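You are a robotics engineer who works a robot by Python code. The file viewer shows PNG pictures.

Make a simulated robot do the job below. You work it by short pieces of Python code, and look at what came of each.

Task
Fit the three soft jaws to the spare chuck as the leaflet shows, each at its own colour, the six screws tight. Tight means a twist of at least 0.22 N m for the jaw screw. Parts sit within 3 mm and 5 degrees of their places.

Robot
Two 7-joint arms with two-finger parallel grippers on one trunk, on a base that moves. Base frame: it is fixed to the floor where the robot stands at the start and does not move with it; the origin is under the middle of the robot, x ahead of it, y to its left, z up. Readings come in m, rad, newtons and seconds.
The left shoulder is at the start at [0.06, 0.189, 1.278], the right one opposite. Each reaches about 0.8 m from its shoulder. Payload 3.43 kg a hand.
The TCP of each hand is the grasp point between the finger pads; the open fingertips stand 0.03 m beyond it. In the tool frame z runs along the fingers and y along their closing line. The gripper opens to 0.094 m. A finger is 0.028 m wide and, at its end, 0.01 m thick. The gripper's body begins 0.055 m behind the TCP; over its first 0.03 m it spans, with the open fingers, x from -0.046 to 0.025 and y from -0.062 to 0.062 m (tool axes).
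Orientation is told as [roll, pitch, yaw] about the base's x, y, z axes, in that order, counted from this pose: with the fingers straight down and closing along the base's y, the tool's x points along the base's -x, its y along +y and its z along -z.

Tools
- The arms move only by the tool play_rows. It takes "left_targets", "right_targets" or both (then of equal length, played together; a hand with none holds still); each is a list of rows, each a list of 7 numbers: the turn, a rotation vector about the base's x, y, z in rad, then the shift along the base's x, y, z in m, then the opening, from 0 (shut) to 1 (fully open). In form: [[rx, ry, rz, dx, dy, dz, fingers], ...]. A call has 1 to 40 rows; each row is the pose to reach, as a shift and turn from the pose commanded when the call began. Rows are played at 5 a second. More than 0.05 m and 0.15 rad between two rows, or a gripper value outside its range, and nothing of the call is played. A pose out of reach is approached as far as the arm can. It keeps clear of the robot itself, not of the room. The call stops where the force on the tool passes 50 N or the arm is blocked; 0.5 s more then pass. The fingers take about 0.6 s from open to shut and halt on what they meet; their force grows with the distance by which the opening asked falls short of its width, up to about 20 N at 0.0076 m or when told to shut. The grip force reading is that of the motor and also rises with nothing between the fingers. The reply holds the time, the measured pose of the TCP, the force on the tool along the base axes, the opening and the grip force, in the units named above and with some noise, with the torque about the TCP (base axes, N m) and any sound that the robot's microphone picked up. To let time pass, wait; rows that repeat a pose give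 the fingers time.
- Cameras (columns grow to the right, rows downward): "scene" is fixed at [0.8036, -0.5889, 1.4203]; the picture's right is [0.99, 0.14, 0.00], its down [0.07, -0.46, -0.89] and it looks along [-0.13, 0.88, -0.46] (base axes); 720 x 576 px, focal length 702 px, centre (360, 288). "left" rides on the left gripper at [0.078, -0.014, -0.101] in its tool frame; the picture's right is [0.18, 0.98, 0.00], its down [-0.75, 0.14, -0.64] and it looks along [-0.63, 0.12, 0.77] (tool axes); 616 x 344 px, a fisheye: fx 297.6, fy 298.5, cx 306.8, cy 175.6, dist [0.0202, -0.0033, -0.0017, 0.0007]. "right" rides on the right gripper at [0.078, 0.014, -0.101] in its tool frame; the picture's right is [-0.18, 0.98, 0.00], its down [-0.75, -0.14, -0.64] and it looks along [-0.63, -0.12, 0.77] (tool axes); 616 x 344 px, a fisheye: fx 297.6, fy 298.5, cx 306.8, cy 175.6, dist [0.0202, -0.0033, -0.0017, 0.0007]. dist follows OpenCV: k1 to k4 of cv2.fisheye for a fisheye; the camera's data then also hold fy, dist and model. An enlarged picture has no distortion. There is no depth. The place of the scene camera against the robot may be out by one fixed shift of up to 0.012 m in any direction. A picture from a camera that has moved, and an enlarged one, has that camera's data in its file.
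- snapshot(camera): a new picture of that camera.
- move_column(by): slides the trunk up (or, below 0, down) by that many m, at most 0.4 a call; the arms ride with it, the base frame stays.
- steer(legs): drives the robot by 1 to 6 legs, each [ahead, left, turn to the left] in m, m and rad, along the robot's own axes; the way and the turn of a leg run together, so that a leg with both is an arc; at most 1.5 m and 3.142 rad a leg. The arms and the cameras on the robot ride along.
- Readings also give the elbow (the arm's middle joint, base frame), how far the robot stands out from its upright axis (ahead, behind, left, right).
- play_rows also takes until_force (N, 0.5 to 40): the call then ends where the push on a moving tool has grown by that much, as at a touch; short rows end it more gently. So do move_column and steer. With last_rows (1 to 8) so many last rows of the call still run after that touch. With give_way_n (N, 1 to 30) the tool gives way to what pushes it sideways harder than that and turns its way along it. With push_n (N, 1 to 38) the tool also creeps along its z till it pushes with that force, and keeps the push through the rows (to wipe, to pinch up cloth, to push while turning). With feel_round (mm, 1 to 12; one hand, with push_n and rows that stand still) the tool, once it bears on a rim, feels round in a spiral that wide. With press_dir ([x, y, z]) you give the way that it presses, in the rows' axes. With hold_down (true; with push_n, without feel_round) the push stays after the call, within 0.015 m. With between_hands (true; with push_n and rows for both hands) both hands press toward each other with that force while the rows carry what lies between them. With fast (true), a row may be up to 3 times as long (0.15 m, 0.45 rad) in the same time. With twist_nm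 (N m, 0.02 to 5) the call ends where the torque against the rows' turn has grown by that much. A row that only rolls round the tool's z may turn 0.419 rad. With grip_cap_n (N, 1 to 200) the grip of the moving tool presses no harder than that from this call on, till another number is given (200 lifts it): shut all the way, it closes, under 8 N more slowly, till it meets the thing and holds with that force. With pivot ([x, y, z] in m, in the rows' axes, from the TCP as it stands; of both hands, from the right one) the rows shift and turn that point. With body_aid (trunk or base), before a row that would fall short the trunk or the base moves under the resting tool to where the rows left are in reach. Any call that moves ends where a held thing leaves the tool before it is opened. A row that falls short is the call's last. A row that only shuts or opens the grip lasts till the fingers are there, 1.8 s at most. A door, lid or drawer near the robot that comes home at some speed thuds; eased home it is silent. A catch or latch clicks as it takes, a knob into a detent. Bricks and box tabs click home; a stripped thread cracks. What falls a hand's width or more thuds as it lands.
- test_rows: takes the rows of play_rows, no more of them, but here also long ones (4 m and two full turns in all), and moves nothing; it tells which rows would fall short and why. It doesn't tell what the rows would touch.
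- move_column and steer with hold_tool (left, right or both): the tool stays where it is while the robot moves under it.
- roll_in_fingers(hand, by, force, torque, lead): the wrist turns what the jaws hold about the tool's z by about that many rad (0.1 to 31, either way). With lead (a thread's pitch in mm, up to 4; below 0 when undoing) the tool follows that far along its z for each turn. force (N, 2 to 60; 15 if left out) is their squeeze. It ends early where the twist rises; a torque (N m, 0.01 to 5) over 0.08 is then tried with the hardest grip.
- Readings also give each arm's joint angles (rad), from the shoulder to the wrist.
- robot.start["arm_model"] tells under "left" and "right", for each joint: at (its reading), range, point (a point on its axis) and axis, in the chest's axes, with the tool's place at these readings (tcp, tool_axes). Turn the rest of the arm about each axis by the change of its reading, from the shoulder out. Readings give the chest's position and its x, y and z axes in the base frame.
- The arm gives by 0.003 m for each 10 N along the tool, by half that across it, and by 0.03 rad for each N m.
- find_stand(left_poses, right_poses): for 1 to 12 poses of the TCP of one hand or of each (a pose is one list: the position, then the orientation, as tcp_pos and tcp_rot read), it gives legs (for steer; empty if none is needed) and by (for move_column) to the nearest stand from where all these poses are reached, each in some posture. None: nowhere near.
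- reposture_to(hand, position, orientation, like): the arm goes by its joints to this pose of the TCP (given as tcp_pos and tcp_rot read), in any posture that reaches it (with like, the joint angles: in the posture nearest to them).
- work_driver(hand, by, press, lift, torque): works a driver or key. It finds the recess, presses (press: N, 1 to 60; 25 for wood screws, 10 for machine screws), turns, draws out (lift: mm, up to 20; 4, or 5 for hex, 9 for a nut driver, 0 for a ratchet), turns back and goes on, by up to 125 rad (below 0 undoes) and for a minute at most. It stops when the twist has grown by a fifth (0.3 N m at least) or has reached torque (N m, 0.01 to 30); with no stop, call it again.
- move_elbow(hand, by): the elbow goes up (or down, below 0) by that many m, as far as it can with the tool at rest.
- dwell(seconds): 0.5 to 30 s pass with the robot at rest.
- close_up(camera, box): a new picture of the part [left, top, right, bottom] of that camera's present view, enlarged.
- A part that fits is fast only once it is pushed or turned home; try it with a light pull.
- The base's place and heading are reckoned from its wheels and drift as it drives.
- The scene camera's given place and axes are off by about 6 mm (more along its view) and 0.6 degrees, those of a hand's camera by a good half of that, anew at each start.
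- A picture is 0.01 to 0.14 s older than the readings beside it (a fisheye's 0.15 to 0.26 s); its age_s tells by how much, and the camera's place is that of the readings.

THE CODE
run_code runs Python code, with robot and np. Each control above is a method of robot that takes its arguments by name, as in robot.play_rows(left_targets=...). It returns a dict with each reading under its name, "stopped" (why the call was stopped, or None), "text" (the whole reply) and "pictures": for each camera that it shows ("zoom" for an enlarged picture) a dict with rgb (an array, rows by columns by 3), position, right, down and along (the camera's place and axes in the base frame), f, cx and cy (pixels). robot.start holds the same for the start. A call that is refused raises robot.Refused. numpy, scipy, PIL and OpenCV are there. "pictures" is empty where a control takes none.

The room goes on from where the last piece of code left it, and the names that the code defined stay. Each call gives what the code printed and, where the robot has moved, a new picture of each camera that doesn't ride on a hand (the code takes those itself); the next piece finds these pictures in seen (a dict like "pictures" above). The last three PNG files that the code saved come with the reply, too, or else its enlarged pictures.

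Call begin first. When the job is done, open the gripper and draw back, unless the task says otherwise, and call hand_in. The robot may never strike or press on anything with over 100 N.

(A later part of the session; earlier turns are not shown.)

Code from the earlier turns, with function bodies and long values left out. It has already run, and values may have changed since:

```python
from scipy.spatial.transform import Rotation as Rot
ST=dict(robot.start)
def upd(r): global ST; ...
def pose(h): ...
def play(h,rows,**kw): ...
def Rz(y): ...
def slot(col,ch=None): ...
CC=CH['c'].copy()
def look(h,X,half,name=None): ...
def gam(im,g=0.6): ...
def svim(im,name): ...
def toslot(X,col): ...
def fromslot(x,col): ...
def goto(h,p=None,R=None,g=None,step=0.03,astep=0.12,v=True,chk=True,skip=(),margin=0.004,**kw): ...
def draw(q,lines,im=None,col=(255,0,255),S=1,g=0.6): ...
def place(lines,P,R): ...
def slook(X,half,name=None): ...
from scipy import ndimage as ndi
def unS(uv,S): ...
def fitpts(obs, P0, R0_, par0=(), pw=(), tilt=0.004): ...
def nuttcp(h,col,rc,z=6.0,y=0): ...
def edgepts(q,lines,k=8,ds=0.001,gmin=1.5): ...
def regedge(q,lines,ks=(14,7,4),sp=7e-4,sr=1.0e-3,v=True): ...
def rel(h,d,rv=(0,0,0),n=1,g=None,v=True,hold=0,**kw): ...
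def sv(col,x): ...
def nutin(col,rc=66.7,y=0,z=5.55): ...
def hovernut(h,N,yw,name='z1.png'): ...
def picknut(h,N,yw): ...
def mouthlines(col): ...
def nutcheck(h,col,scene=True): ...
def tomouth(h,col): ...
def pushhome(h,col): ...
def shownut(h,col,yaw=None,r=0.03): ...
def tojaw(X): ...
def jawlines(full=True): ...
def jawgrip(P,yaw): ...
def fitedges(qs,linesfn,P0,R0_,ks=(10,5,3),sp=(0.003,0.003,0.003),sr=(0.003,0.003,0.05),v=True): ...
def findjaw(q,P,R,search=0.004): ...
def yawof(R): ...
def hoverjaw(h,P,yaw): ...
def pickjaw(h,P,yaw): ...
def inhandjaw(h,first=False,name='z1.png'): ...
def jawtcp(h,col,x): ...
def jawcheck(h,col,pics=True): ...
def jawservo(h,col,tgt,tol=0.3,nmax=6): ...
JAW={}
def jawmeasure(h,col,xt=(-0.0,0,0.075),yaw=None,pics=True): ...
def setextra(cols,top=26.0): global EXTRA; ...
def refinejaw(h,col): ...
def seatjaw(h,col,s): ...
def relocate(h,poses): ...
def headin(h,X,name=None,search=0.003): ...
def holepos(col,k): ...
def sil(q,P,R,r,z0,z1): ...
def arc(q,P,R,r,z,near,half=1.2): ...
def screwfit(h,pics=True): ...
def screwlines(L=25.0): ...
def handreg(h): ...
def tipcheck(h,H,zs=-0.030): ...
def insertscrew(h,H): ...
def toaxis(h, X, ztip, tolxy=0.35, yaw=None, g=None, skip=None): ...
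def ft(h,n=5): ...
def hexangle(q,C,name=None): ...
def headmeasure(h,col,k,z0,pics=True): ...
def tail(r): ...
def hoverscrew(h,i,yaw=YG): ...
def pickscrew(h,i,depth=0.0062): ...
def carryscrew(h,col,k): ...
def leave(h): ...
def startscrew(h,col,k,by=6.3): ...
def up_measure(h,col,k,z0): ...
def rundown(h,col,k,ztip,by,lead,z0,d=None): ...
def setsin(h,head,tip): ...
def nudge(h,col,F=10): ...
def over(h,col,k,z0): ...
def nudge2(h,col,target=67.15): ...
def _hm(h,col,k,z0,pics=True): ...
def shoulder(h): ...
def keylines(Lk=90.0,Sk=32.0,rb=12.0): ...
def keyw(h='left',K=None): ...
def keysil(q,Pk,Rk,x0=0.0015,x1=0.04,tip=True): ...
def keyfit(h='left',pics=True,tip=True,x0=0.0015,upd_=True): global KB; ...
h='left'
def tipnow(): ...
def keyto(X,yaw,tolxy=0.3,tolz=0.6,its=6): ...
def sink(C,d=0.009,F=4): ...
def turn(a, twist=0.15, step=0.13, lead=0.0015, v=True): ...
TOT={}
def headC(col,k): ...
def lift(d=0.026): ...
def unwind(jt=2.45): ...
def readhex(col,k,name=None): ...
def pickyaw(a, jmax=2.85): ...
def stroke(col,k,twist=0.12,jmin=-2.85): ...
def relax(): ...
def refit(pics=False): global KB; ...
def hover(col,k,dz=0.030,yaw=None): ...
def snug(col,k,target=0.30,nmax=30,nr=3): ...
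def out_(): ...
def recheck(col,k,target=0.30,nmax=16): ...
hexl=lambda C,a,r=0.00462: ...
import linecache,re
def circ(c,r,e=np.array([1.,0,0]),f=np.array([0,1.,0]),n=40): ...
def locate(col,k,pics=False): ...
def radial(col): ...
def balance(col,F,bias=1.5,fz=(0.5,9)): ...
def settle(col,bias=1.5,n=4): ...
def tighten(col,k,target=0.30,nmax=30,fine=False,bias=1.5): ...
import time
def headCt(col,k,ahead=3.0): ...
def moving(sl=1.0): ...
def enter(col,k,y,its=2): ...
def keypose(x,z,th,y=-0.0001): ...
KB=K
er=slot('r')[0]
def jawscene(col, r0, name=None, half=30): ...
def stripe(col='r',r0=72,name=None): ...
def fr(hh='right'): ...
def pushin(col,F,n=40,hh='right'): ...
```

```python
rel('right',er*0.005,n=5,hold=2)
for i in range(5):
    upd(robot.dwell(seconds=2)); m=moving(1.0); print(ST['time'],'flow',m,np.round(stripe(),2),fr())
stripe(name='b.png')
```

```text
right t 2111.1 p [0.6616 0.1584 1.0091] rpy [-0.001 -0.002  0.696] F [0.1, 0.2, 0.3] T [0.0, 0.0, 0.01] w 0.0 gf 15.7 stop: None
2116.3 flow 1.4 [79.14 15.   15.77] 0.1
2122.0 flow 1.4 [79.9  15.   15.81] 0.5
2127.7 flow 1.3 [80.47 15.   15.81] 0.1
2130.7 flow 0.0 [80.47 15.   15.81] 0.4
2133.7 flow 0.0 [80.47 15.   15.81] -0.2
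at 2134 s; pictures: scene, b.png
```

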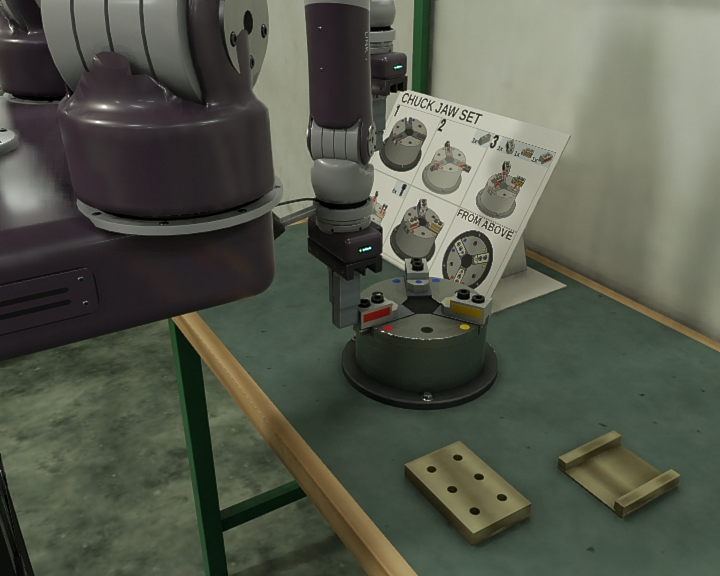

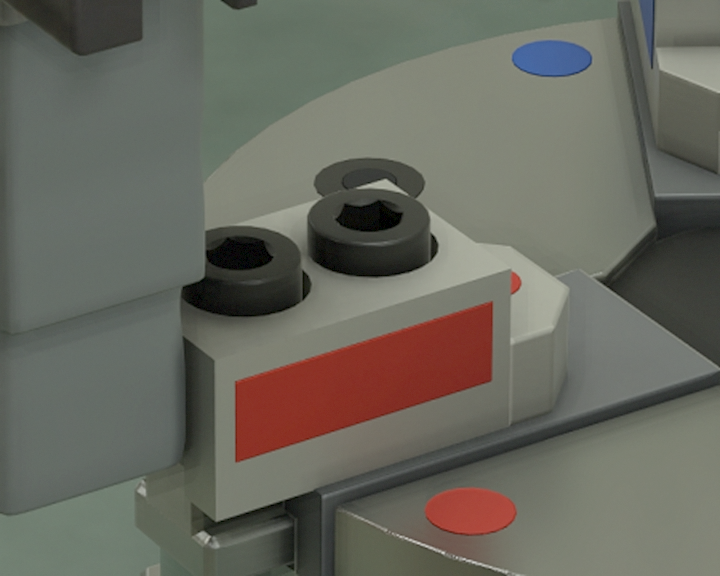

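```python
w0=time.time()
for i in range(9):
    r=pushin('r',22); s=stripe(); print(ST['time'],np.round(s,2),fr(),np.round(toslot(pose('right')[0],'r'),1),ST['right_wrist_force'],r['stopped'])
    if r['stopped'] or s[0]<69.5: break
stripe(name='b.png'); print(time.time()-w0)
```

```text
2141.9 [79.68 15.   15.66] 20.9 [115.8  -0.5  35.8] [-17.0, -12.2, 0.9] None
2150.1 [78.96 15.   15.57] 21.5 [116.    0.8  36.6] [-17.8, -12.2, 0.9] None
2158.3 [78.39 15.   15.56] 22.3 [115.4   0.9  36.6] [-18.5, -12.7, 1.6] None
2166.5 [77.83 15.   15.57] 20.7 [114.8   0.5  36.8] [-16.6, -12.4, 0.3] None
2174.7 [77.35 15.   15.57] 21.3 [114.3   0.5  36.8] [-17.8, -11.9, 0.7] None
2182.9 [76.82 15.   15.59] 22.1 [113.1  -0.   36.6] [-18.8, -12.0, 2.0] None
2191.1 [76.32 15.   15.59] 21.5 [112.6   0.   36.6] [-17.7, -12.3, 1.6] None
2199.3 [75.85 15.   15.6 ] 21.3 [111.5   0.8  34.9] [-18.2, -11.4, 1.4] None
2207.5 [75.38 15.   15.61] 21.1 [111.    0.7  34.9] [-18.0, -11.3, 0.1] None
262.9193866252899
at 2208 s; pictures: scene, b.png
```

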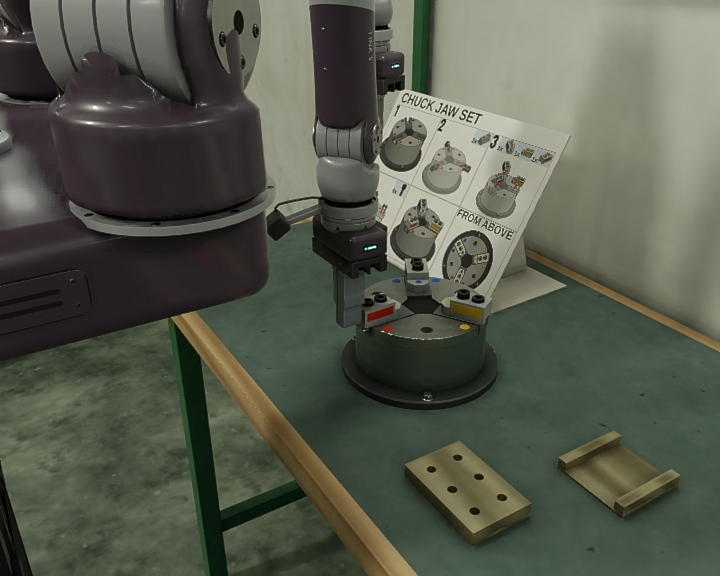

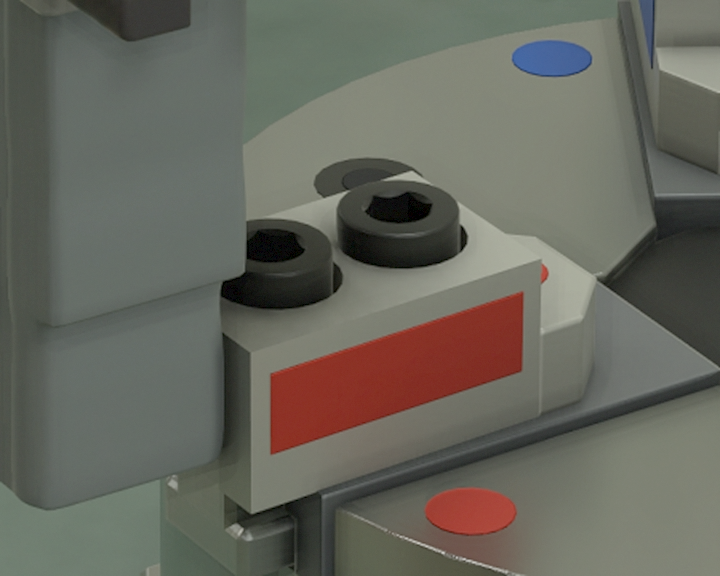

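```python
for i in range(9):
    r=pushin('r',24); s=stripe(); print(ST['time'],np.round(s,2),fr(),np.round(toslot(pose('right')[0],'r'),1),ST['right_wrist_force'],r['stopped'])
    if r['stopped'] or s[0]<67 or toslot(pose('right')[0],'r')[2]<33.5: break
stripe(name='b.png')
```

```text
2215.7 [74.82 15.   15.61] 23.9 [111.4  -0.3  36. ] [-19.5, -14.0, 0.6] None
2223.9 [74.3  15.   15.63] 23.8 [110.9  -0.3  36. ] [-21.4, -11.5, 1.1] None
2232.1 [73.77 15.   15.64] 24.0 [111.6   0.5  36.7] [-21.5, -11.7, 0.4] None
2240.3 [73.27 15.   15.65] 24.2 [111.1   0.5  36.7] [-21.6, -11.8, 0.9] None
2248.5 [72.73 15.   15.67] 24.4 [108.4   0.1  36.1] [-22.3, -11.3, 1.0] None
2256.7 [72.25 15.   15.68] 23.0 [107.9   0.2  36.1] [-20.7, -11.0, 1.6] None
2265.0 [71.72 15.   15.7 ] 25.0 [107.9   1.4  35.9] [-20.4, -14.5, 1.7] None
2273.2 [71.2  15.   15.72] 23.7 [107.4   1.6  35.8] [-19.3, -13.9, 2.5] None
2281.4 [70.71 15.   15.73] 23.6 [107.4   0.6  36.6] [-20.1, -12.7, 0.9] None
at 2281 s; pictures: scene, b.png
```

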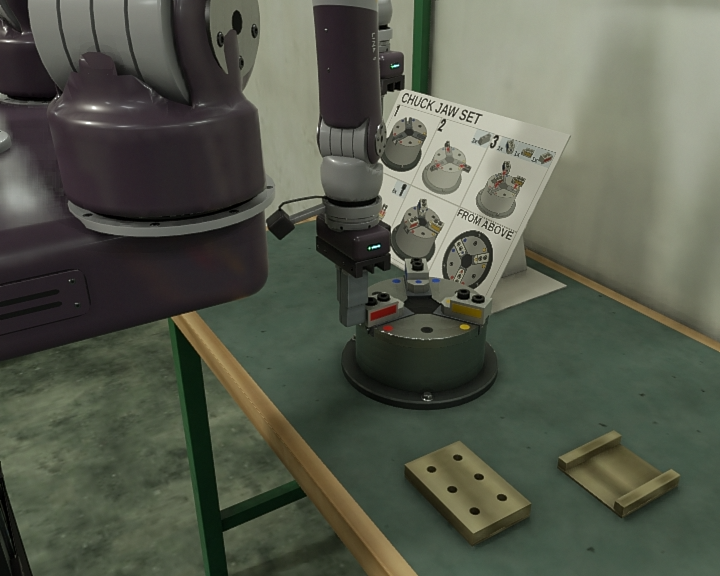

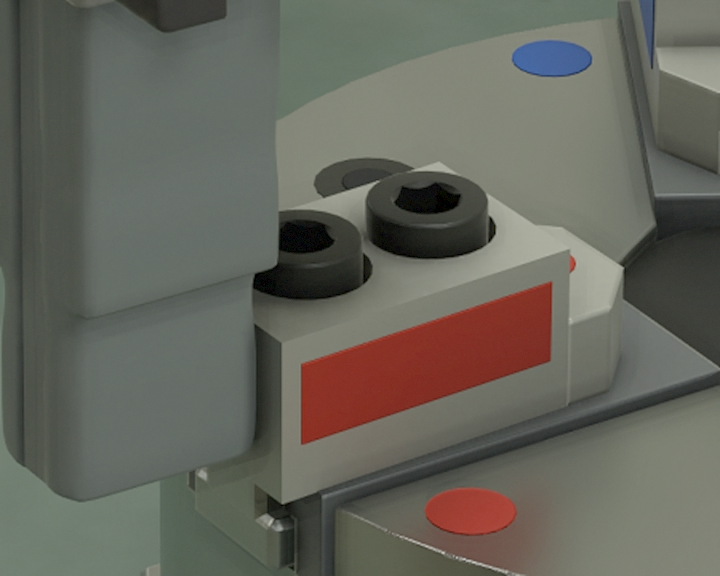

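```python
prev=s[0]
for i in range(10):
    if toslot(pose('right')[0],'r')[2]<33.5: print('low'); break
    r=pushin('r',24); s=stripe(); print(ST['time'],np.round(s,2),fr(),np.round(toslot(pose('right')[0],'r'),1),ST['right_wrist_force'],r['stopped'])
    if r['stopped'] or s[0]<66.6 or prev-s[0]<0.2: break
    prev=s[0]
stripe(name='b.png')
```

```text
2289.6 [70.16 15.   15.74] 24.2 [106.9   0.6  36.6] [-20.4, -13.3, 2.0] None
2297.8 [69.67 15.   15.75] 25.5 [105.3   1.   36.2] [-20.8, -14.9, 1.8] None
2306.0 [69.19 15.   15.75] 23.2 [104.8   1.   36.2] [-19.3, -13.0, 1.5] None
2314.2 [68.61 15.   15.74] 23.5 [104.5   1.3  36.8] [-19.6, -13.2, 1.5] None
2322.4 [68.11 15.   15.73] 23.7 [104.    1.3  36.8] [-19.9, -13.2, 1.2] None
2330.6 [67.54 15.   15.73] 23.9 [104.9   0.4  36.2] [-19.3, -14.1, 1.8] None
2338.8 [67.03 15.   15.73] 23.1 [104.3   0.5  36.2] [-18.6, -13.7, 0.9] None
2347.0 [66.6  15.   15.73] 25.2 [103.7   0.6  36.2] [-21.0, -14.2, 1.4] None
at 2347 s; pictures: scene, b.png
```

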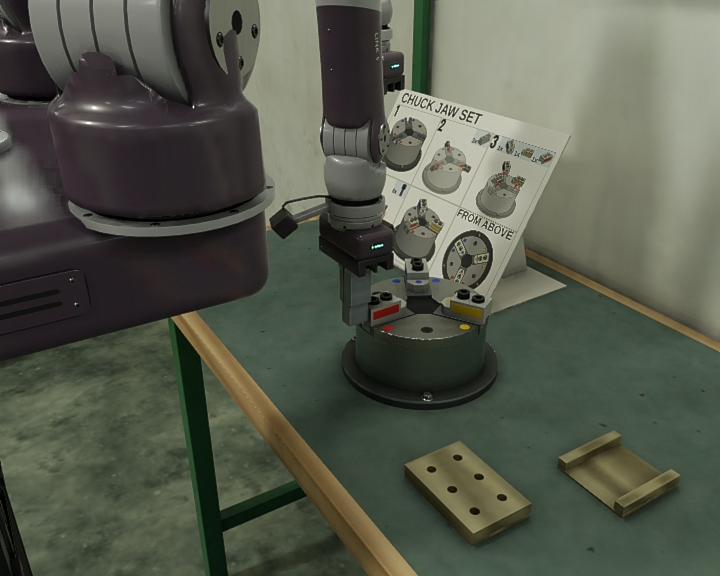

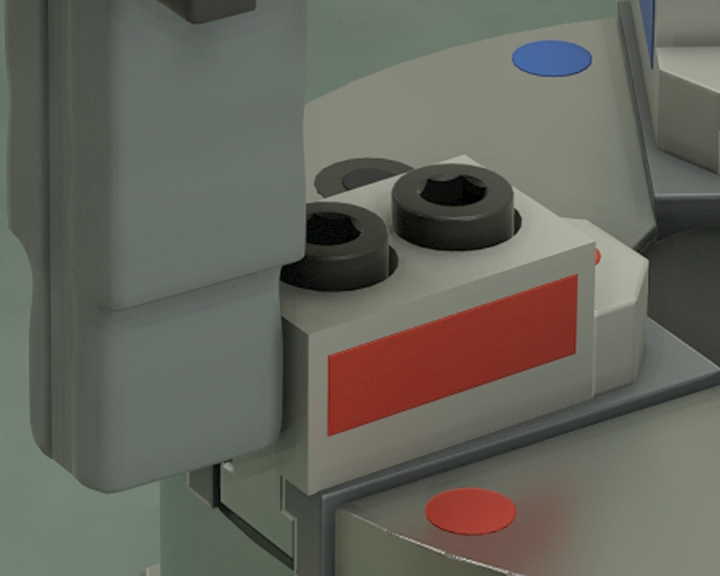

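```python
for i in range(2):
    r=pushin('r',24,n=20); s=stripe(); print(ST['time'],np.round(s,2),fr(),r['stopped'])
stripe(name='b.png')
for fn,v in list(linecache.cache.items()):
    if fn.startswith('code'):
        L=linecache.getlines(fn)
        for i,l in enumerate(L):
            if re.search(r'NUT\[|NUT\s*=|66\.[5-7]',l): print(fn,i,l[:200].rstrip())
```

```text
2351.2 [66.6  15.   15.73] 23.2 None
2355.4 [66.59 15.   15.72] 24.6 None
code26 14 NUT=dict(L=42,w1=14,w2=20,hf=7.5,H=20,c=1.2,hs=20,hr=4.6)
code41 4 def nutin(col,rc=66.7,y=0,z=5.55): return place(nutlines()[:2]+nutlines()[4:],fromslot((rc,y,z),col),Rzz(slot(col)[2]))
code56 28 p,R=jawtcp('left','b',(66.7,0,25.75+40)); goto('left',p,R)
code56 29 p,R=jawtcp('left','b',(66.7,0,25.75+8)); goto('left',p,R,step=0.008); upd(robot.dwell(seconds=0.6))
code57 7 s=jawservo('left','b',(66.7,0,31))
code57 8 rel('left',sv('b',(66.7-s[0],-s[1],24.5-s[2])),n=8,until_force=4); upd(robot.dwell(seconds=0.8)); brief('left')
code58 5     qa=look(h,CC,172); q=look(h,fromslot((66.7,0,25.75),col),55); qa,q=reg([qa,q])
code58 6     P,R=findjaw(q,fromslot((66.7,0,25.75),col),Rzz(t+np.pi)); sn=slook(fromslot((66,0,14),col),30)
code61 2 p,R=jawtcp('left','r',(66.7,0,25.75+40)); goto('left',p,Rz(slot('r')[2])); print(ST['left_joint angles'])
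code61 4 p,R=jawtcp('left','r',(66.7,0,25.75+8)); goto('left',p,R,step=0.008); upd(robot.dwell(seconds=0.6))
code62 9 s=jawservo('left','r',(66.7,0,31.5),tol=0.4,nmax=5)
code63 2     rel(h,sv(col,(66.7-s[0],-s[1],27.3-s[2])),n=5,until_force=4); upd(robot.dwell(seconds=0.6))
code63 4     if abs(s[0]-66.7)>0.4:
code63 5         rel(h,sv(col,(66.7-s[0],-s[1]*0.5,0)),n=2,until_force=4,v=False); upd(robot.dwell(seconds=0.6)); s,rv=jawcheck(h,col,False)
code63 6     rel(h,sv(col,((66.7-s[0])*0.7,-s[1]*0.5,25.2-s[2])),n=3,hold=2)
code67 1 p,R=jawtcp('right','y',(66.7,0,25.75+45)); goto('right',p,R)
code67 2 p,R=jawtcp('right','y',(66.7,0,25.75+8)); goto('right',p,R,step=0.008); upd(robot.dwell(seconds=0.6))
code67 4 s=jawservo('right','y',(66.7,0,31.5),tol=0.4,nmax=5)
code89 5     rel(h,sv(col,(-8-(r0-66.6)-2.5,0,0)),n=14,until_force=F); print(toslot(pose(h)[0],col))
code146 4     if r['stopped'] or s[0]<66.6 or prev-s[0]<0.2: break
at 2355 s; pictures: scene, b.png
```

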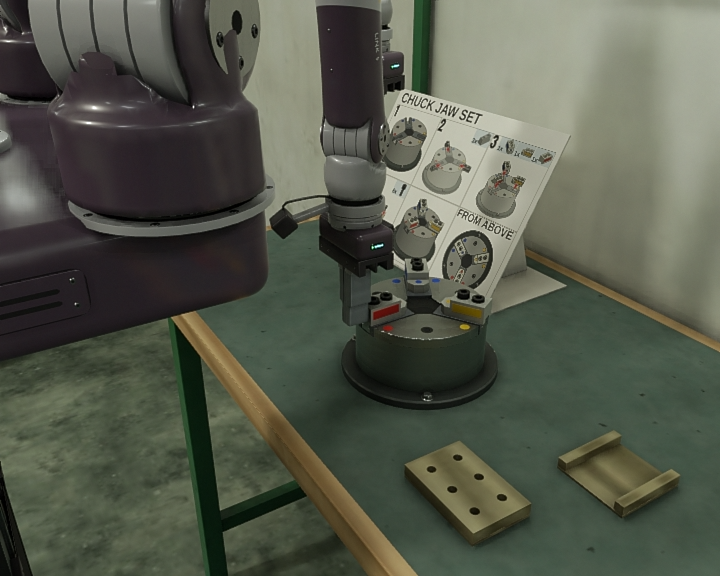

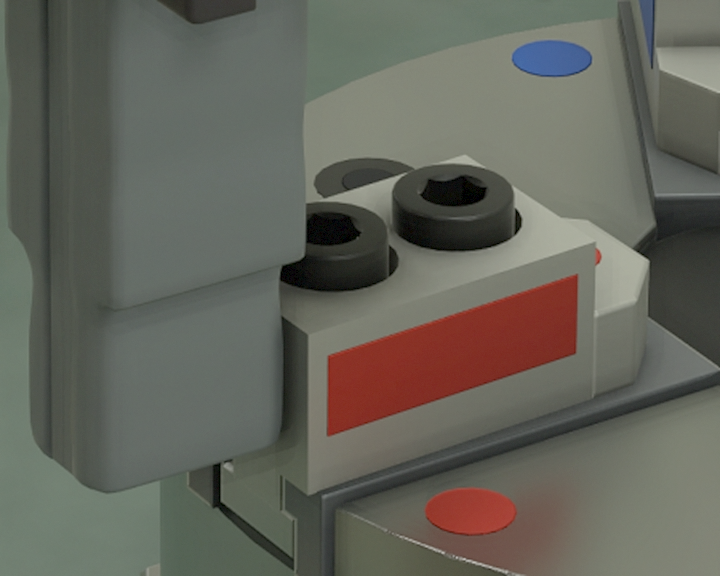

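```python
rel('right',er*0.018,n=12,hold=2)
for i in range(6):
    upd(robot.dwell(seconds=3)); m=moving(1.0); print(ST['time'],'flow',m,np.round(stripe(),2),fr())
print(jawscene('r',66,'b.png'))
```

```text
right t 2358.3 p [0.6671 0.1627 1.009 ] rpy [-0.002 -0.002  0.694] F [0.4, -0.8, 0.5] T [0.03, 0.0, 0.01] w 0.0 gf 16.0 stop: None
2364.4 flow 1.3 [66.98 15.   15.83] -0.1
2371.2 flow 1.4 [67.18 15.   15.85] -0.5
2378.0 flow 1.4 [67.35 15.   15.88] -0.4
2384.7 flow 1.4 [67.5 15.  15.9] 0.1
2391.4 flow 1.4 [67.66 15.   15.92] 0.5
2398.1 flow 1.4 [67.82 15.   15.94] -0.4
67.5000000000002
at 2400 s; pictures: scene, b.png
```

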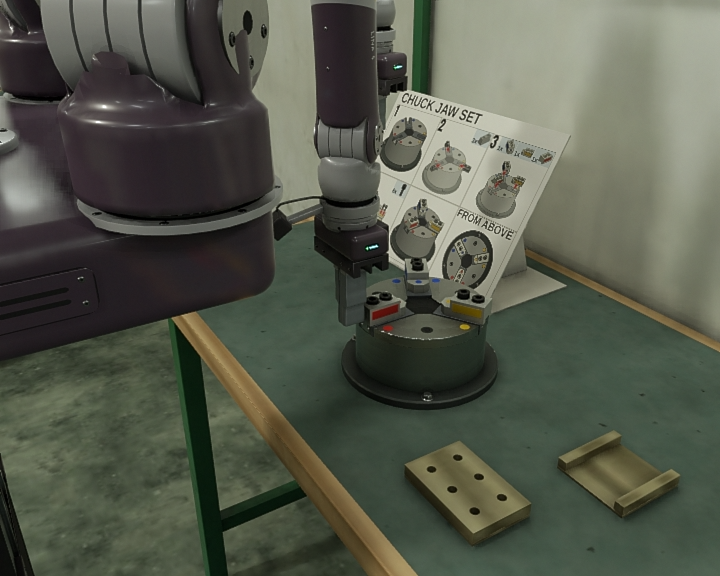

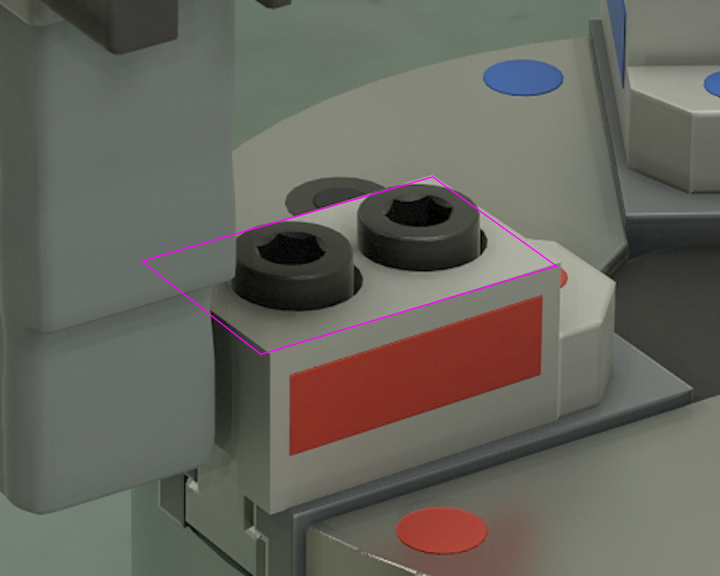

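```python
def rehome(col='r',F=22):
    e=slot(col)[0]; rel('right',-e*0.02,n=10,until_force=8,v=False); prev=99
    for i in range(14):
        r=pushin(col,F,n=30); s=stripe(col); print(' ',ST['time'],np.round(s[0],2),end=';')
        if r['stopped'] or prev-s[0]<0.12: break
        prev=s[0]
    rel('right',e*0.004,n=4,hold=1); 
rehome(); print('flow',moving(),fr(),stripe())
eb,etb,tb=slot('b'); print(eb,tb,JAW['b'][0])
Rn=Rz(tb); tipt=fromslot(np.array([JAW['b'][0][0]+24+4.7+4,0,17.5]),'b')
goto('left',tipt+[0,0,0.04]-Rn@KB[0],Rn,step=0.03); upd(robot.dwell(seconds=0.5))
Pk,Rk,ql=keyfit(); print(toslot(Pk,'b'))
```

```text
2411.1 67.39;  2417.2 66.92;  2423.4 66.72;  2429.7 66.75;right t 2430.7 p [0.6734 0.1664 1.0102] rpy [-0.008  0.007  0.696] F [-12.7, -8.8, 4.2] T [-0.09, 0.16, 0.01] w 0.0 gf 15.8 stop: None
flow 0.0 15.0 [66.758  15.     15.7783]
[-0.169   0.9856  0.    ] 1.7406121507631793 [67.1453  0.2636 26.0078]
left t 2434.2 p [0.7367 0.3485 1.1225] rpy [-0.001 -0.001  1.742] F [0.1, -0.3, 0.0] T [-0.01, 0.01, 0.03] w 0.0077 gf 19.9 stop: None
fitedges 148 [ 0.84  0.19  0.66 -2.59  0.14  0.65] med px 0.23 inl 0.89
tip in tool [17.9  -0.07 93.33] axis in tool [ 0.1763 -0.0004  0.9843] world lean [-0.0318  0.1739]
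[99.8202 -4.2053 57.2325]
at 2435 s; pictures: scene, b.png, c.png
```

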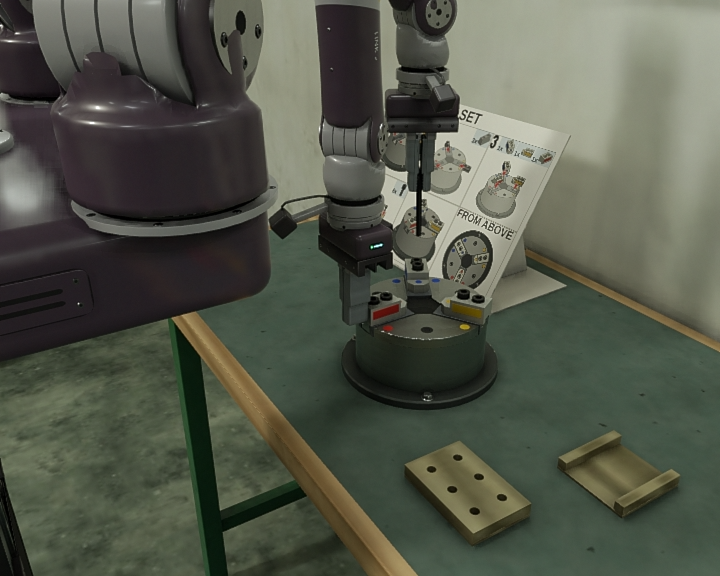

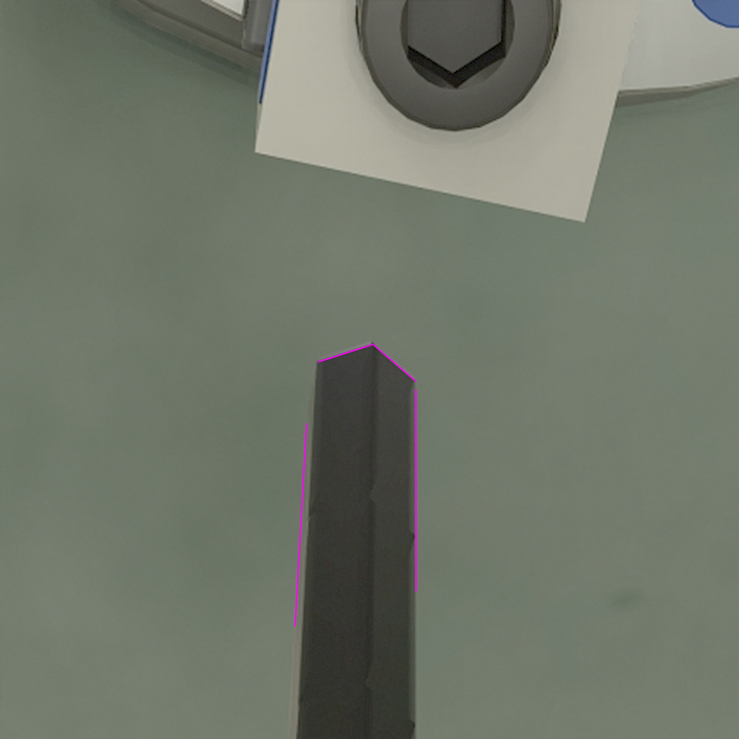

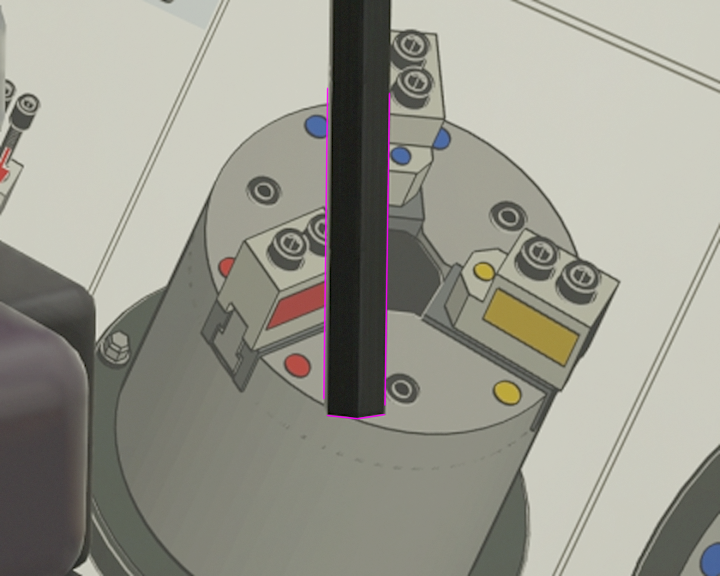

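```python
rel('right',er*0.003,n=3,hold=1)
s=toslot(Pk,'b')
rel(h,sv('b',(0,-s[1],17.5-s[2])),n=6,until_force=5,hold=1)
for i in range(4):
    rel(h,sv('b',(-4.5,0,0)),n=5,until_force=7,hold=1,v=False); print(np.round(toslot(pose(h)[0],'b'),1),ST['left_wrist_force'],ST['stopped'])
    if ST['stopped']: break
rel(h,sv('b',(6,0,0)),n=3,hold=1); rel(h,[0,0,0.03],n=3,hold=2)
P,R=pose(h); KB=keypose(0.0055,0.0955,0.025)
Pk,Rk=keyw(); ql=look(h,Pk,40); svim(draw(ql,place(keylines(),Pk,Rk)),'a.png')
print('flow',moving(),fr(),stripe())
```

```text
right t 2435.5 p [0.6733 0.1664 1.0102] rpy [-0.007  0.005  0.698] F [-11.2, -7.2, 2.6] T [-0.09, 0.13, 0.06] w 0.0 gf 16.0 stop: None
left t 2438.6 p [0.7306 0.3496 1.0842] rpy [0.001 0.001 1.742] F [-0.3, -0.2, -0.4] T [0.04, -0.03, 0.01] w 0.0077 gf 19.9 stop: None
[115.3   0.2 113.4] [-0.4, 2.5, -0.5] None
[112.    2.2 111.9] [-0.4, 1.7, 0.4] None
[106.6   2.1 111.2] [-0.2, 2.1, 0.3] None
[101.3   1.  111.1] [-1.2, 1.0, 0.1] None
left t 2445.0 p [0.7315 0.3362 1.0827] rpy [0.    0.004 1.743] F [-0.3, -0.9, 1.5] T [-0.03, 0.02, 0.03] w 0.0077 gf 19.9 stop: None
left t 2446.1 p [0.7323 0.337  1.1137] rpy [0.    0.002 1.742] F [0.4, -0.3, -0.5] T [0.0, 0.02, -0.01] w 0.0077 gf 20.1 stop: None
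flow 0.0 10.9 [66.8451 15.     15.7915]
at 2447 s; pictures: scene, a.png
```

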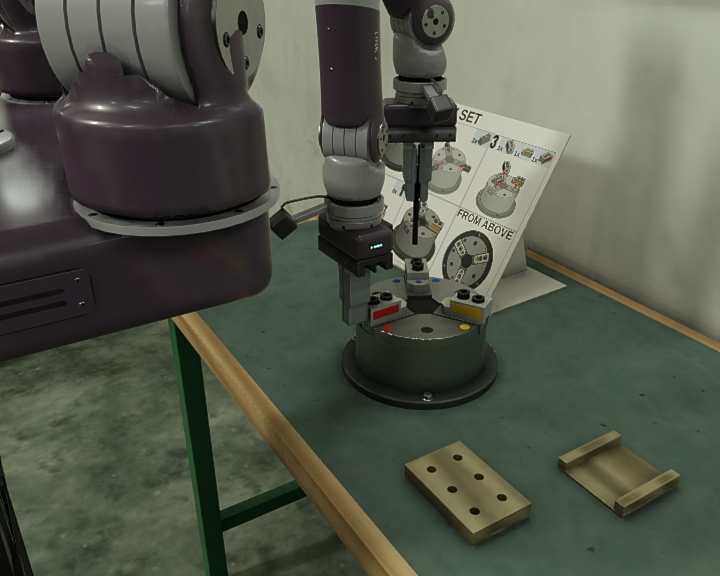

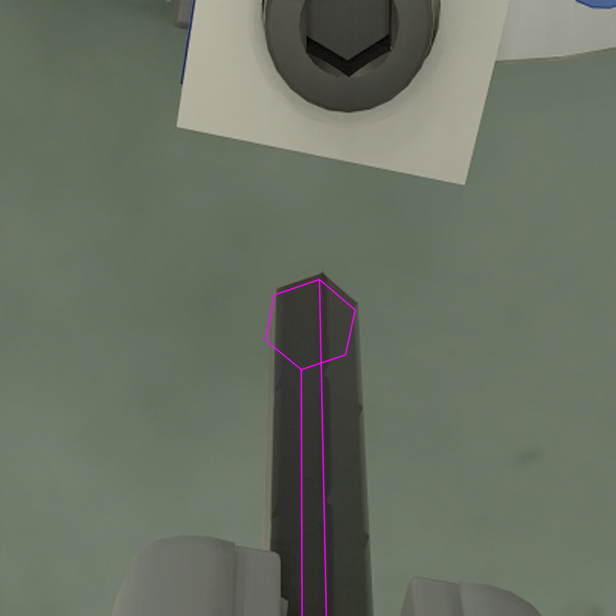

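```python
rel('right',er*0.002,n=3,hold=1)
goto(h,None,Rz(2.9),v=False); upd(robot.dwell(seconds=0.5))
Pk,Rk,ql=keyfit(); Pk,Rk,ql=keyfit()
svim(draw(slook(Pk+[0,0,0.05],55),place(keylines(),Pk,Rk)),'a.png')
```

```text
right t 2448.0 p [0.6731 0.1664 1.0099] rpy [-0.002  0.003  0.696] F [-5.6, -5.3, 3.0] T [-0.02, 0.06, 0.01] w 0.0 gf 16.2 stop: None
fitedges 158 [-0.52  0.08 -1.09  0.4  -0.64  0.03] med px 0.16 inl 0.92
tip in tool [ 4.97 -0.05 96.59] axis in tool [ 0.0255 -0.0005  0.9997] world lean [-0.025   0.0116]
fitedges 158 [-0.05  0.   -0.11 -0.22  0.05  0.23] med px 0.2 inl 0.97
tip in tool [ 4.93 -0.05 96.71] axis in tool [ 0.0255 -0.0003  0.9997] world lean [-0.0249  0.0119]
at 2451 s; pictures: scene, b.png, c.png, a.png
```

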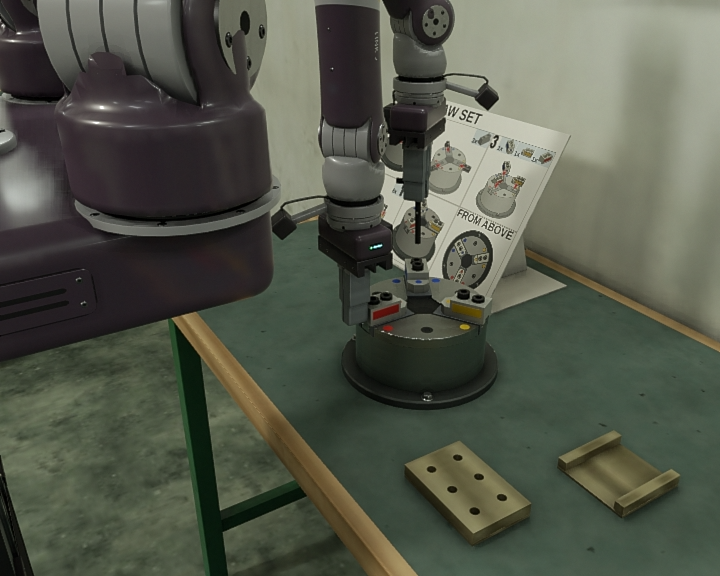

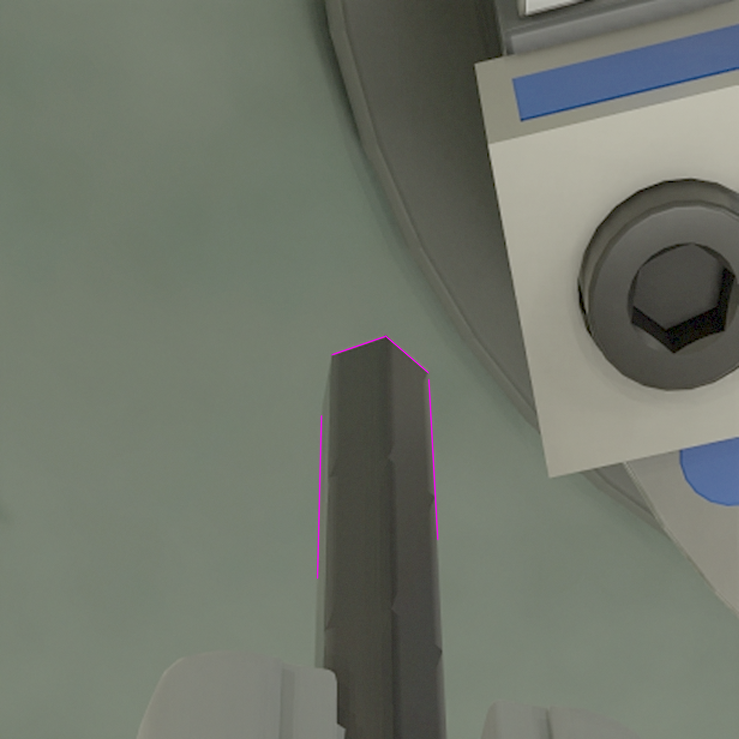

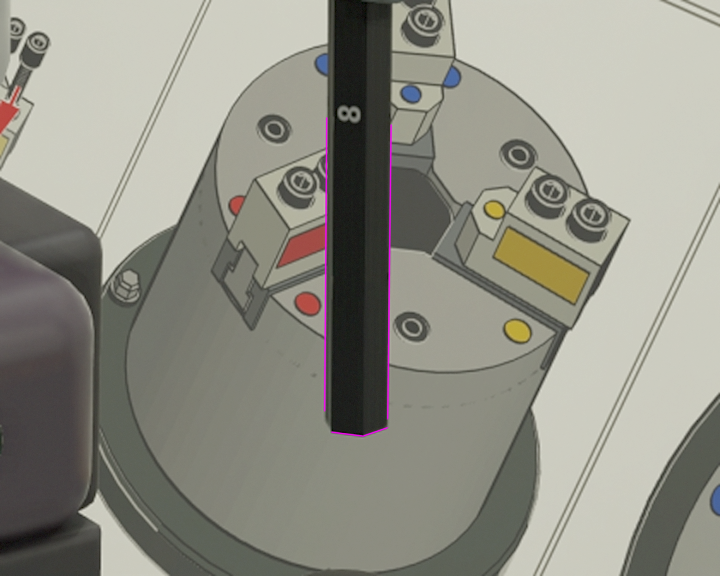

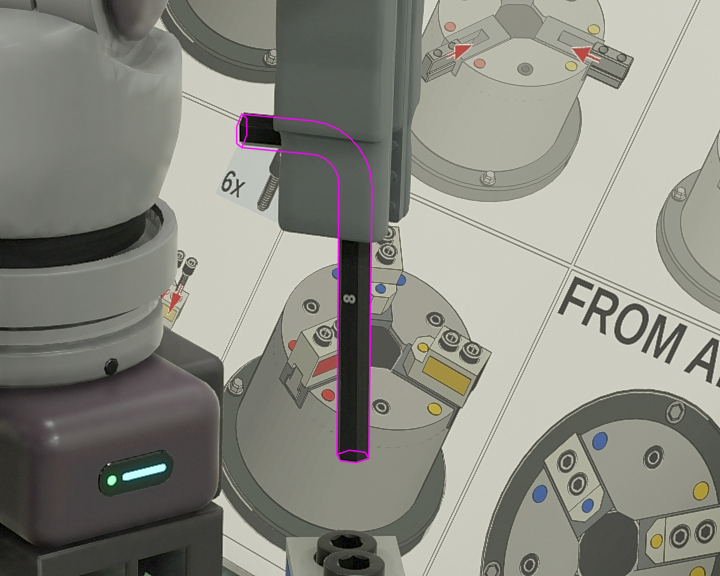

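```python
def straighten(col='b',xt=None):
    global KB
    e,et,t=slot(col); Rn=Rz(t); lean=float(-KB[1][0,0]); x0=KB[0][0]; x1=x0-lean*0.082
    back=JAW[col][0][0]+24+4.62
    tipt=fromslot(np.array([back+3,0,17.5]),col)
    goto(h,tipt+[0,0,0.03]-Rn@KB[0],Rn,step=0.03,v=False); rel(h,[0,0,-0.03],n=6,until_force=5,hold=2,v=False)
    for i in range(5):
        qa,n=handreg(h); rt=toslot(qa['tP']+qa['tR']@[0,0,0.095],col)[0]; d=back+x1*1000-0.6-rt
        print('  hand r',round(rt,2),'to go',round(d,2),ST['left_wrist_force'],n)
        if d>-0.35: break
        rel(h,sv(col,(max(d*0.8,-4),0,0)),n=4,until_force=6,hold=2,v=False)
    rel(h,sv(col,(5,0,0)),n=3,hold=1,v=False); rel(h,[0,0,0.03],n=3,v=False)
    KB=keypose(x1,KB[0][2],0.0)
    goto(h,None,Rz(2.9),v=False); upd(robot.dwell(seconds=0.5)); keyfit(); keyfit()
straighten()
print('flow',moving(),fr(),stripe())
```

```text
hand r 101.62 to go -3.62 [-0.5, -1.1, -0.3] 3
  hand r 100.58 to go -2.58 [0.0, 2.6, 0.6] 3
  hand r 98.12 to go -0.12 [0.3, 2.2, 0.4] 3
fitedges 158 [-0.83  0.22 -0.48  0.65  8.39 -0.25] med px 0.18 inl 0.94
tip in tool [ 1.98 -0.11 97.19] axis in tool [-0.0083  0.0014  1.    ] world lean [ 0.0098 -0.0026]
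fitedges 158 [-0.08 -0.01 -0.04 -0.36  0.59 -0.25] med px 0.22 inl 0.97
tip in tool [ 1.9  -0.08 97.23] axis in tool [-0.0088  0.0019  1.    ] world lean [ 0.0104 -0.0022]
flow 0.0 6.7 [66.9518 15.     15.836 ]
at 2465 s; pictures: scene, b.png, c.png
```

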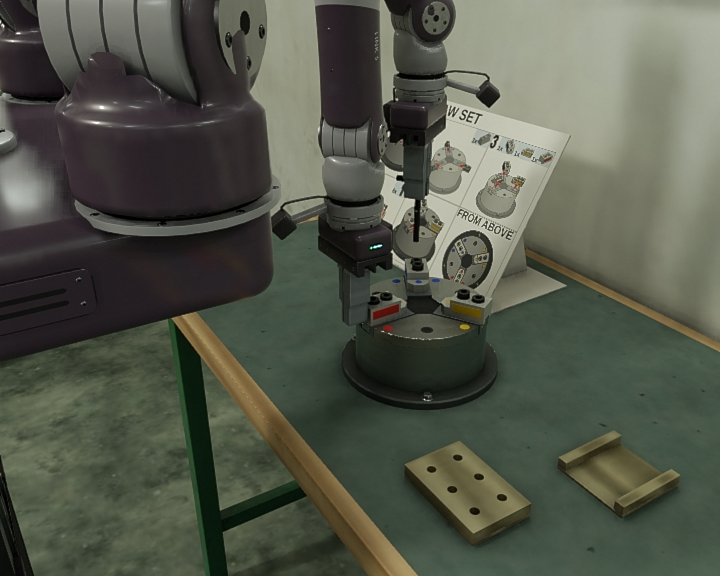

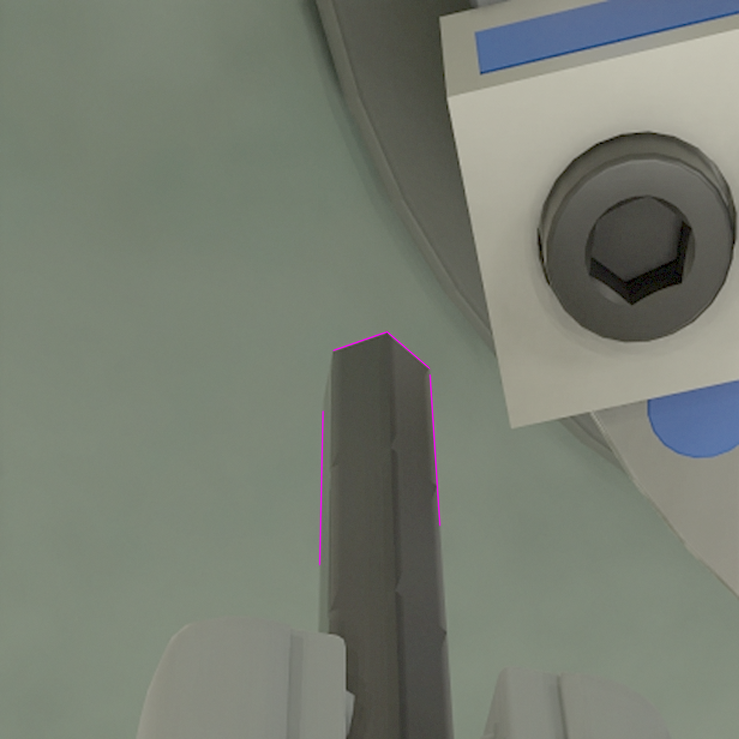

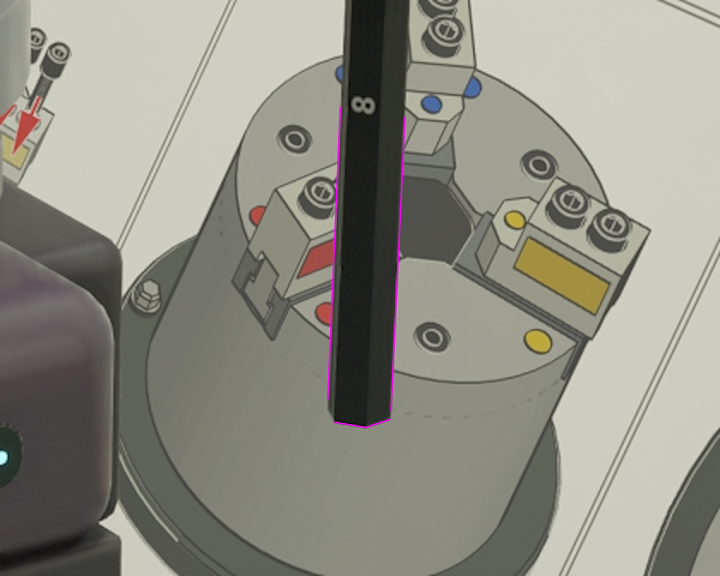

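```python
TRK={'r':None,'y':None,'b':None}
def headnow(col,k):
    if TRK[col] is None: return headC(col,k)
    s0,v=TRK[col]; s=stripe(col)[0]; return headC(col,k)+radial(col)*(s-s0+v*3.0)/1000
def enter(col,k,y,its=3,tries=4,depth=0.0056):
    R=Rz(y)
    for tr in range(tries):
        for it in range(its+1):
            tip,Rc,n=tipnow(); C=headnow(col,k); d=C+[0,0,0.0013]-tip; rv=Rot.from_matrix(R@Rc.T).as_rotvec()
            if it==its or (np.hypot(*d[:2])<0.0004 and abs(d[2])<0.001 and np.abs(rv).max()<0.015): break
            if np.abs(rv).max()<0.008: rv*=0
            big=np.linalg.norm(d)>0.004
            dd=d*(1 if big else 0.8)-(Rot.from_rotvec(rv).as_matrix()-np.eye(3))@(Rc@KB[0])
            if big: dd[2]+=0.001
            rel(h,dd,rv,n=max(2,int(np.linalg.norm(d)/0.004),int(np.linalg.norm(rv)/0.1)+1),v=False,until_force=4,hold=2)
        dz=-d[2]+0.0013
        rel(h,[d[0]*0.5,d[1]*0.5,-(dz+depth)],n=10,v=False,until_force=3.5,hold=1); st=ST['stopped'] is not None
        tip,Rc,n=tipnow(); e=(tip-C)*1000; print('aim error',np.round(-d*1000,2),'iters',it,'-> tip-C',np.round(e,2),'stopped',st,'F',ST['left_wrist_force'],'j7',ST['left_joint angles'][6],'t',ST['time'])
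        if e[2]<-3.5: return e
        if e[2]<-1.2:
            rel(h,[0,0,-(depth+e[2]/1000)],n=6,v=False,until_force=4,hold=1); tip,Rc,n=tipnow(); e=(tip-C)*1000; print('  deeper',np.round(e,2)); return e
        rel(h,[0,0,0.0015],n=2,v=False,hold=2)
    return e
rel('right',er*0.012,n=3,v=False); rel('right',[0,0,0.07],n=2,v=False)
goto('right',np.array([0.86,-0.03,1.15]),Rz(0.9),step=0.045,v=False,chk=False)
JAW['r']=(np.array([66.3,-0.2,25.9]),JAW['r'][1])
y=np.radians(118.3); Rn=Rz(y)
goto(h,headC('r',-1)+[0,0,0.036]-Rn@KB[0],Rn,step=0.04,v=False,chk=False); upd(robot.dwell(seconds=0.5))
s0=stripe('r')[0]; locate('r',-1); TRK['r']=(s0,0.024); print('stripe',s0)
a=readhex('r',-1,'a.png')
y=np.radians(120)+((a+np.pi/6)%(np.pi/3)-np.pi/6)
e=enter('r',-1,y)
print('flow',moving(),stripe())
svim(gam(slook(headC('r',-1),26)['rgb'],0.6),'c.png')
```

```text
r -1 head-hole [-0.62 -0.18  4.83] jaw [66.17 -0.21 25.91] yaw 0.0116
stripe 67.23321138273678
hex r -1 59.3 strength 0.1
aim error [0.27 0.31 0.59] iters 3 -> tip-C [-0.4  -0.1  -6.07] stopped False F [0.4, 1.0, -0.2] j7 1.859 t 2502.1
flow 1.4 [67.7216 15.     15.9758]
at 2509 s; pictures: scene, a.png, c.png
```

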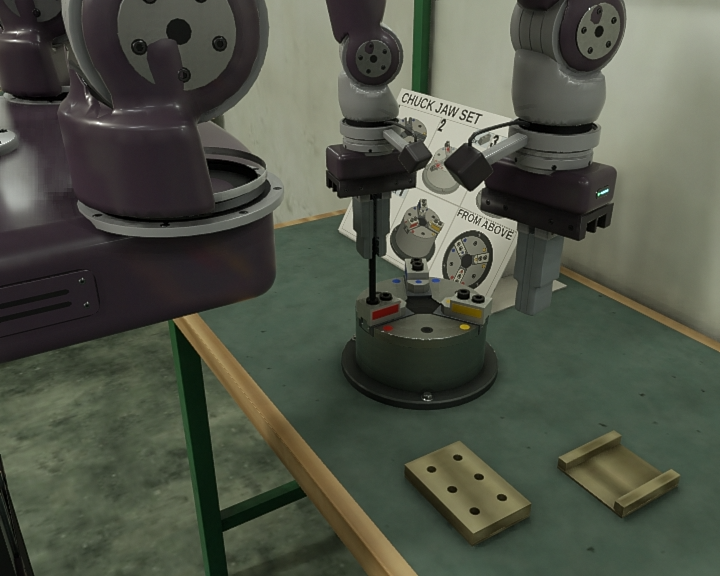

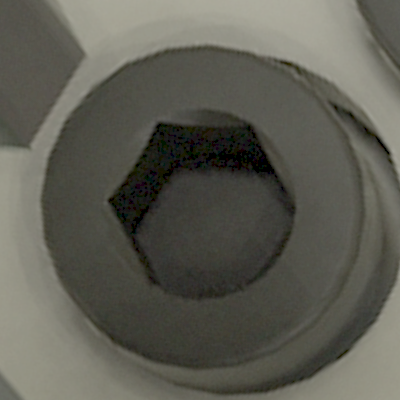

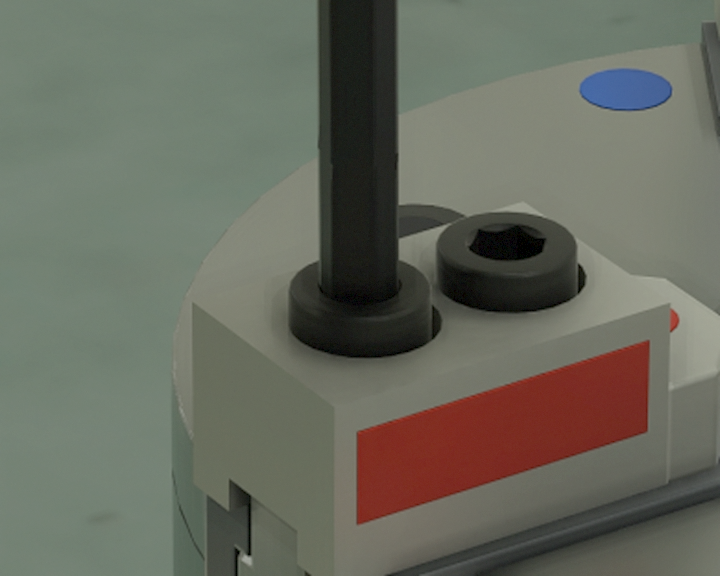

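```python
tot=0
for i in range(9):
    d=turn(-0.105,None,step=0.06,lead=0,v=False); tot+=d; t1=ST['left_wrist_torque'][2]
    r1=upd(robot.dwell(seconds=0.5)); time.sleep(0.6); r2=upd(robot.dwell(seconds=0.5)); fl=r2['time']-r1['time']-0.5
    F=(np.array(r1['left_wrist_force'])+r2['left_wrist_force'])/2
    print('%.1f deg Tz %.2f %.2f %.2f flow %.1f F %s w %.4f stripe %.2f t %.1f'%(np.degrees(tot),t1,r1['left_wrist_torque'][2],r2['left_wrist_torque'][2],fl,np.round(F,1),ST['left_gripper_width'],stripe()[0],ST['time']))
    if fl<0.3 and i>0 and False: break
    if i==3: break
    balance('r',F,0.5)
TOT[('r',-1)]+=tot
svim(gam(slook(headC('r',-1),26)['rgb'],0.6),'c.png')
```

```text
-5.9 deg Tz -0.24 -0.21 -0.20 flow 1.0 F [-2.2  1.3 12.2] w 0.0078 stripe 67.73 t 2515.8
-11.3 deg Tz -0.25 -0.26 -0.19 flow 1.1 F [-0.4  0.4  4.1] w 0.0080 stripe 67.66 t 2520.9
-17.2 deg Tz -0.19 -0.15 -0.17 flow 1.0 F [-0.8  0.3  3.8] w 0.0079 stripe 67.57 t 2525.0
-24.4 deg Tz -0.24 -0.14 -0.16 flow 0.2 F [0.1 0.6 3.8] w 0.0076 stripe 67.46 t 2528.0
at 2528 s; pictures: scene, c.png
```

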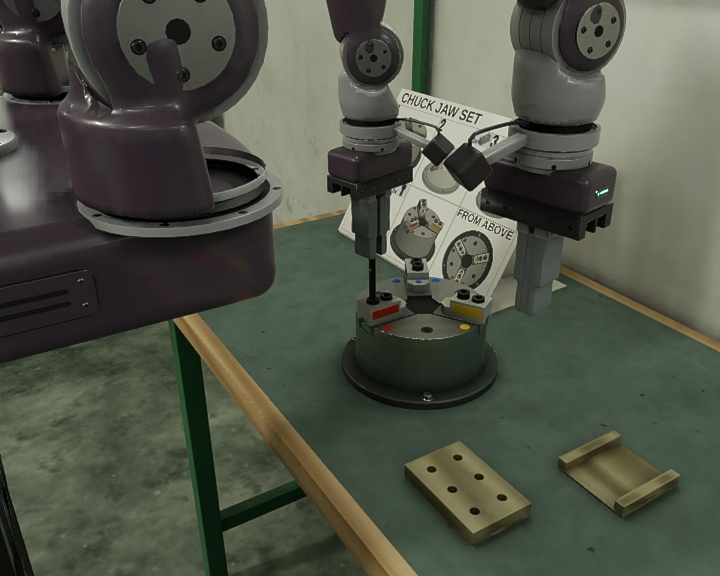

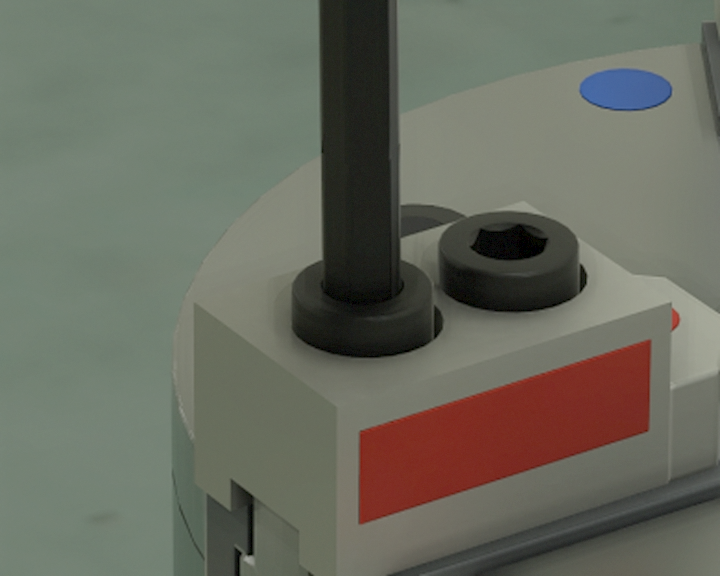

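```python
TOT[('r',-1)]+=turn(0.06,None,step=0.06,lead=0)
lift(0.036)
def watch(col='r',n=4,dt=3):
    for i in range(n):
        upd(robot.dwell(seconds=dt)); m=moving(0.6); print('t',ST['time'],'flow',m,'stripe',np.round(stripe(col),2))
watch()
```

```text
turned 3.5 deg stop None F [-0.7, 0.3, 1.4] T [-0.06, -0.04, -0.02] w 0.0075 j7 2.225
t 2535.1 flow 0.0 stripe [67.44 15.   15.98]
t 2539.1 flow 0.0 stripe [67.44 15.   15.98]
t 2543.1 flow 0.0 stripe [67.44 15.   15.98]
t 2547.1 flow 0.0 stripe [67.45 15.   15.98]
at 2547 s; pictures: scene, 3137_zoom.png, 3141_zoom.png, 3145_zoom.png
```

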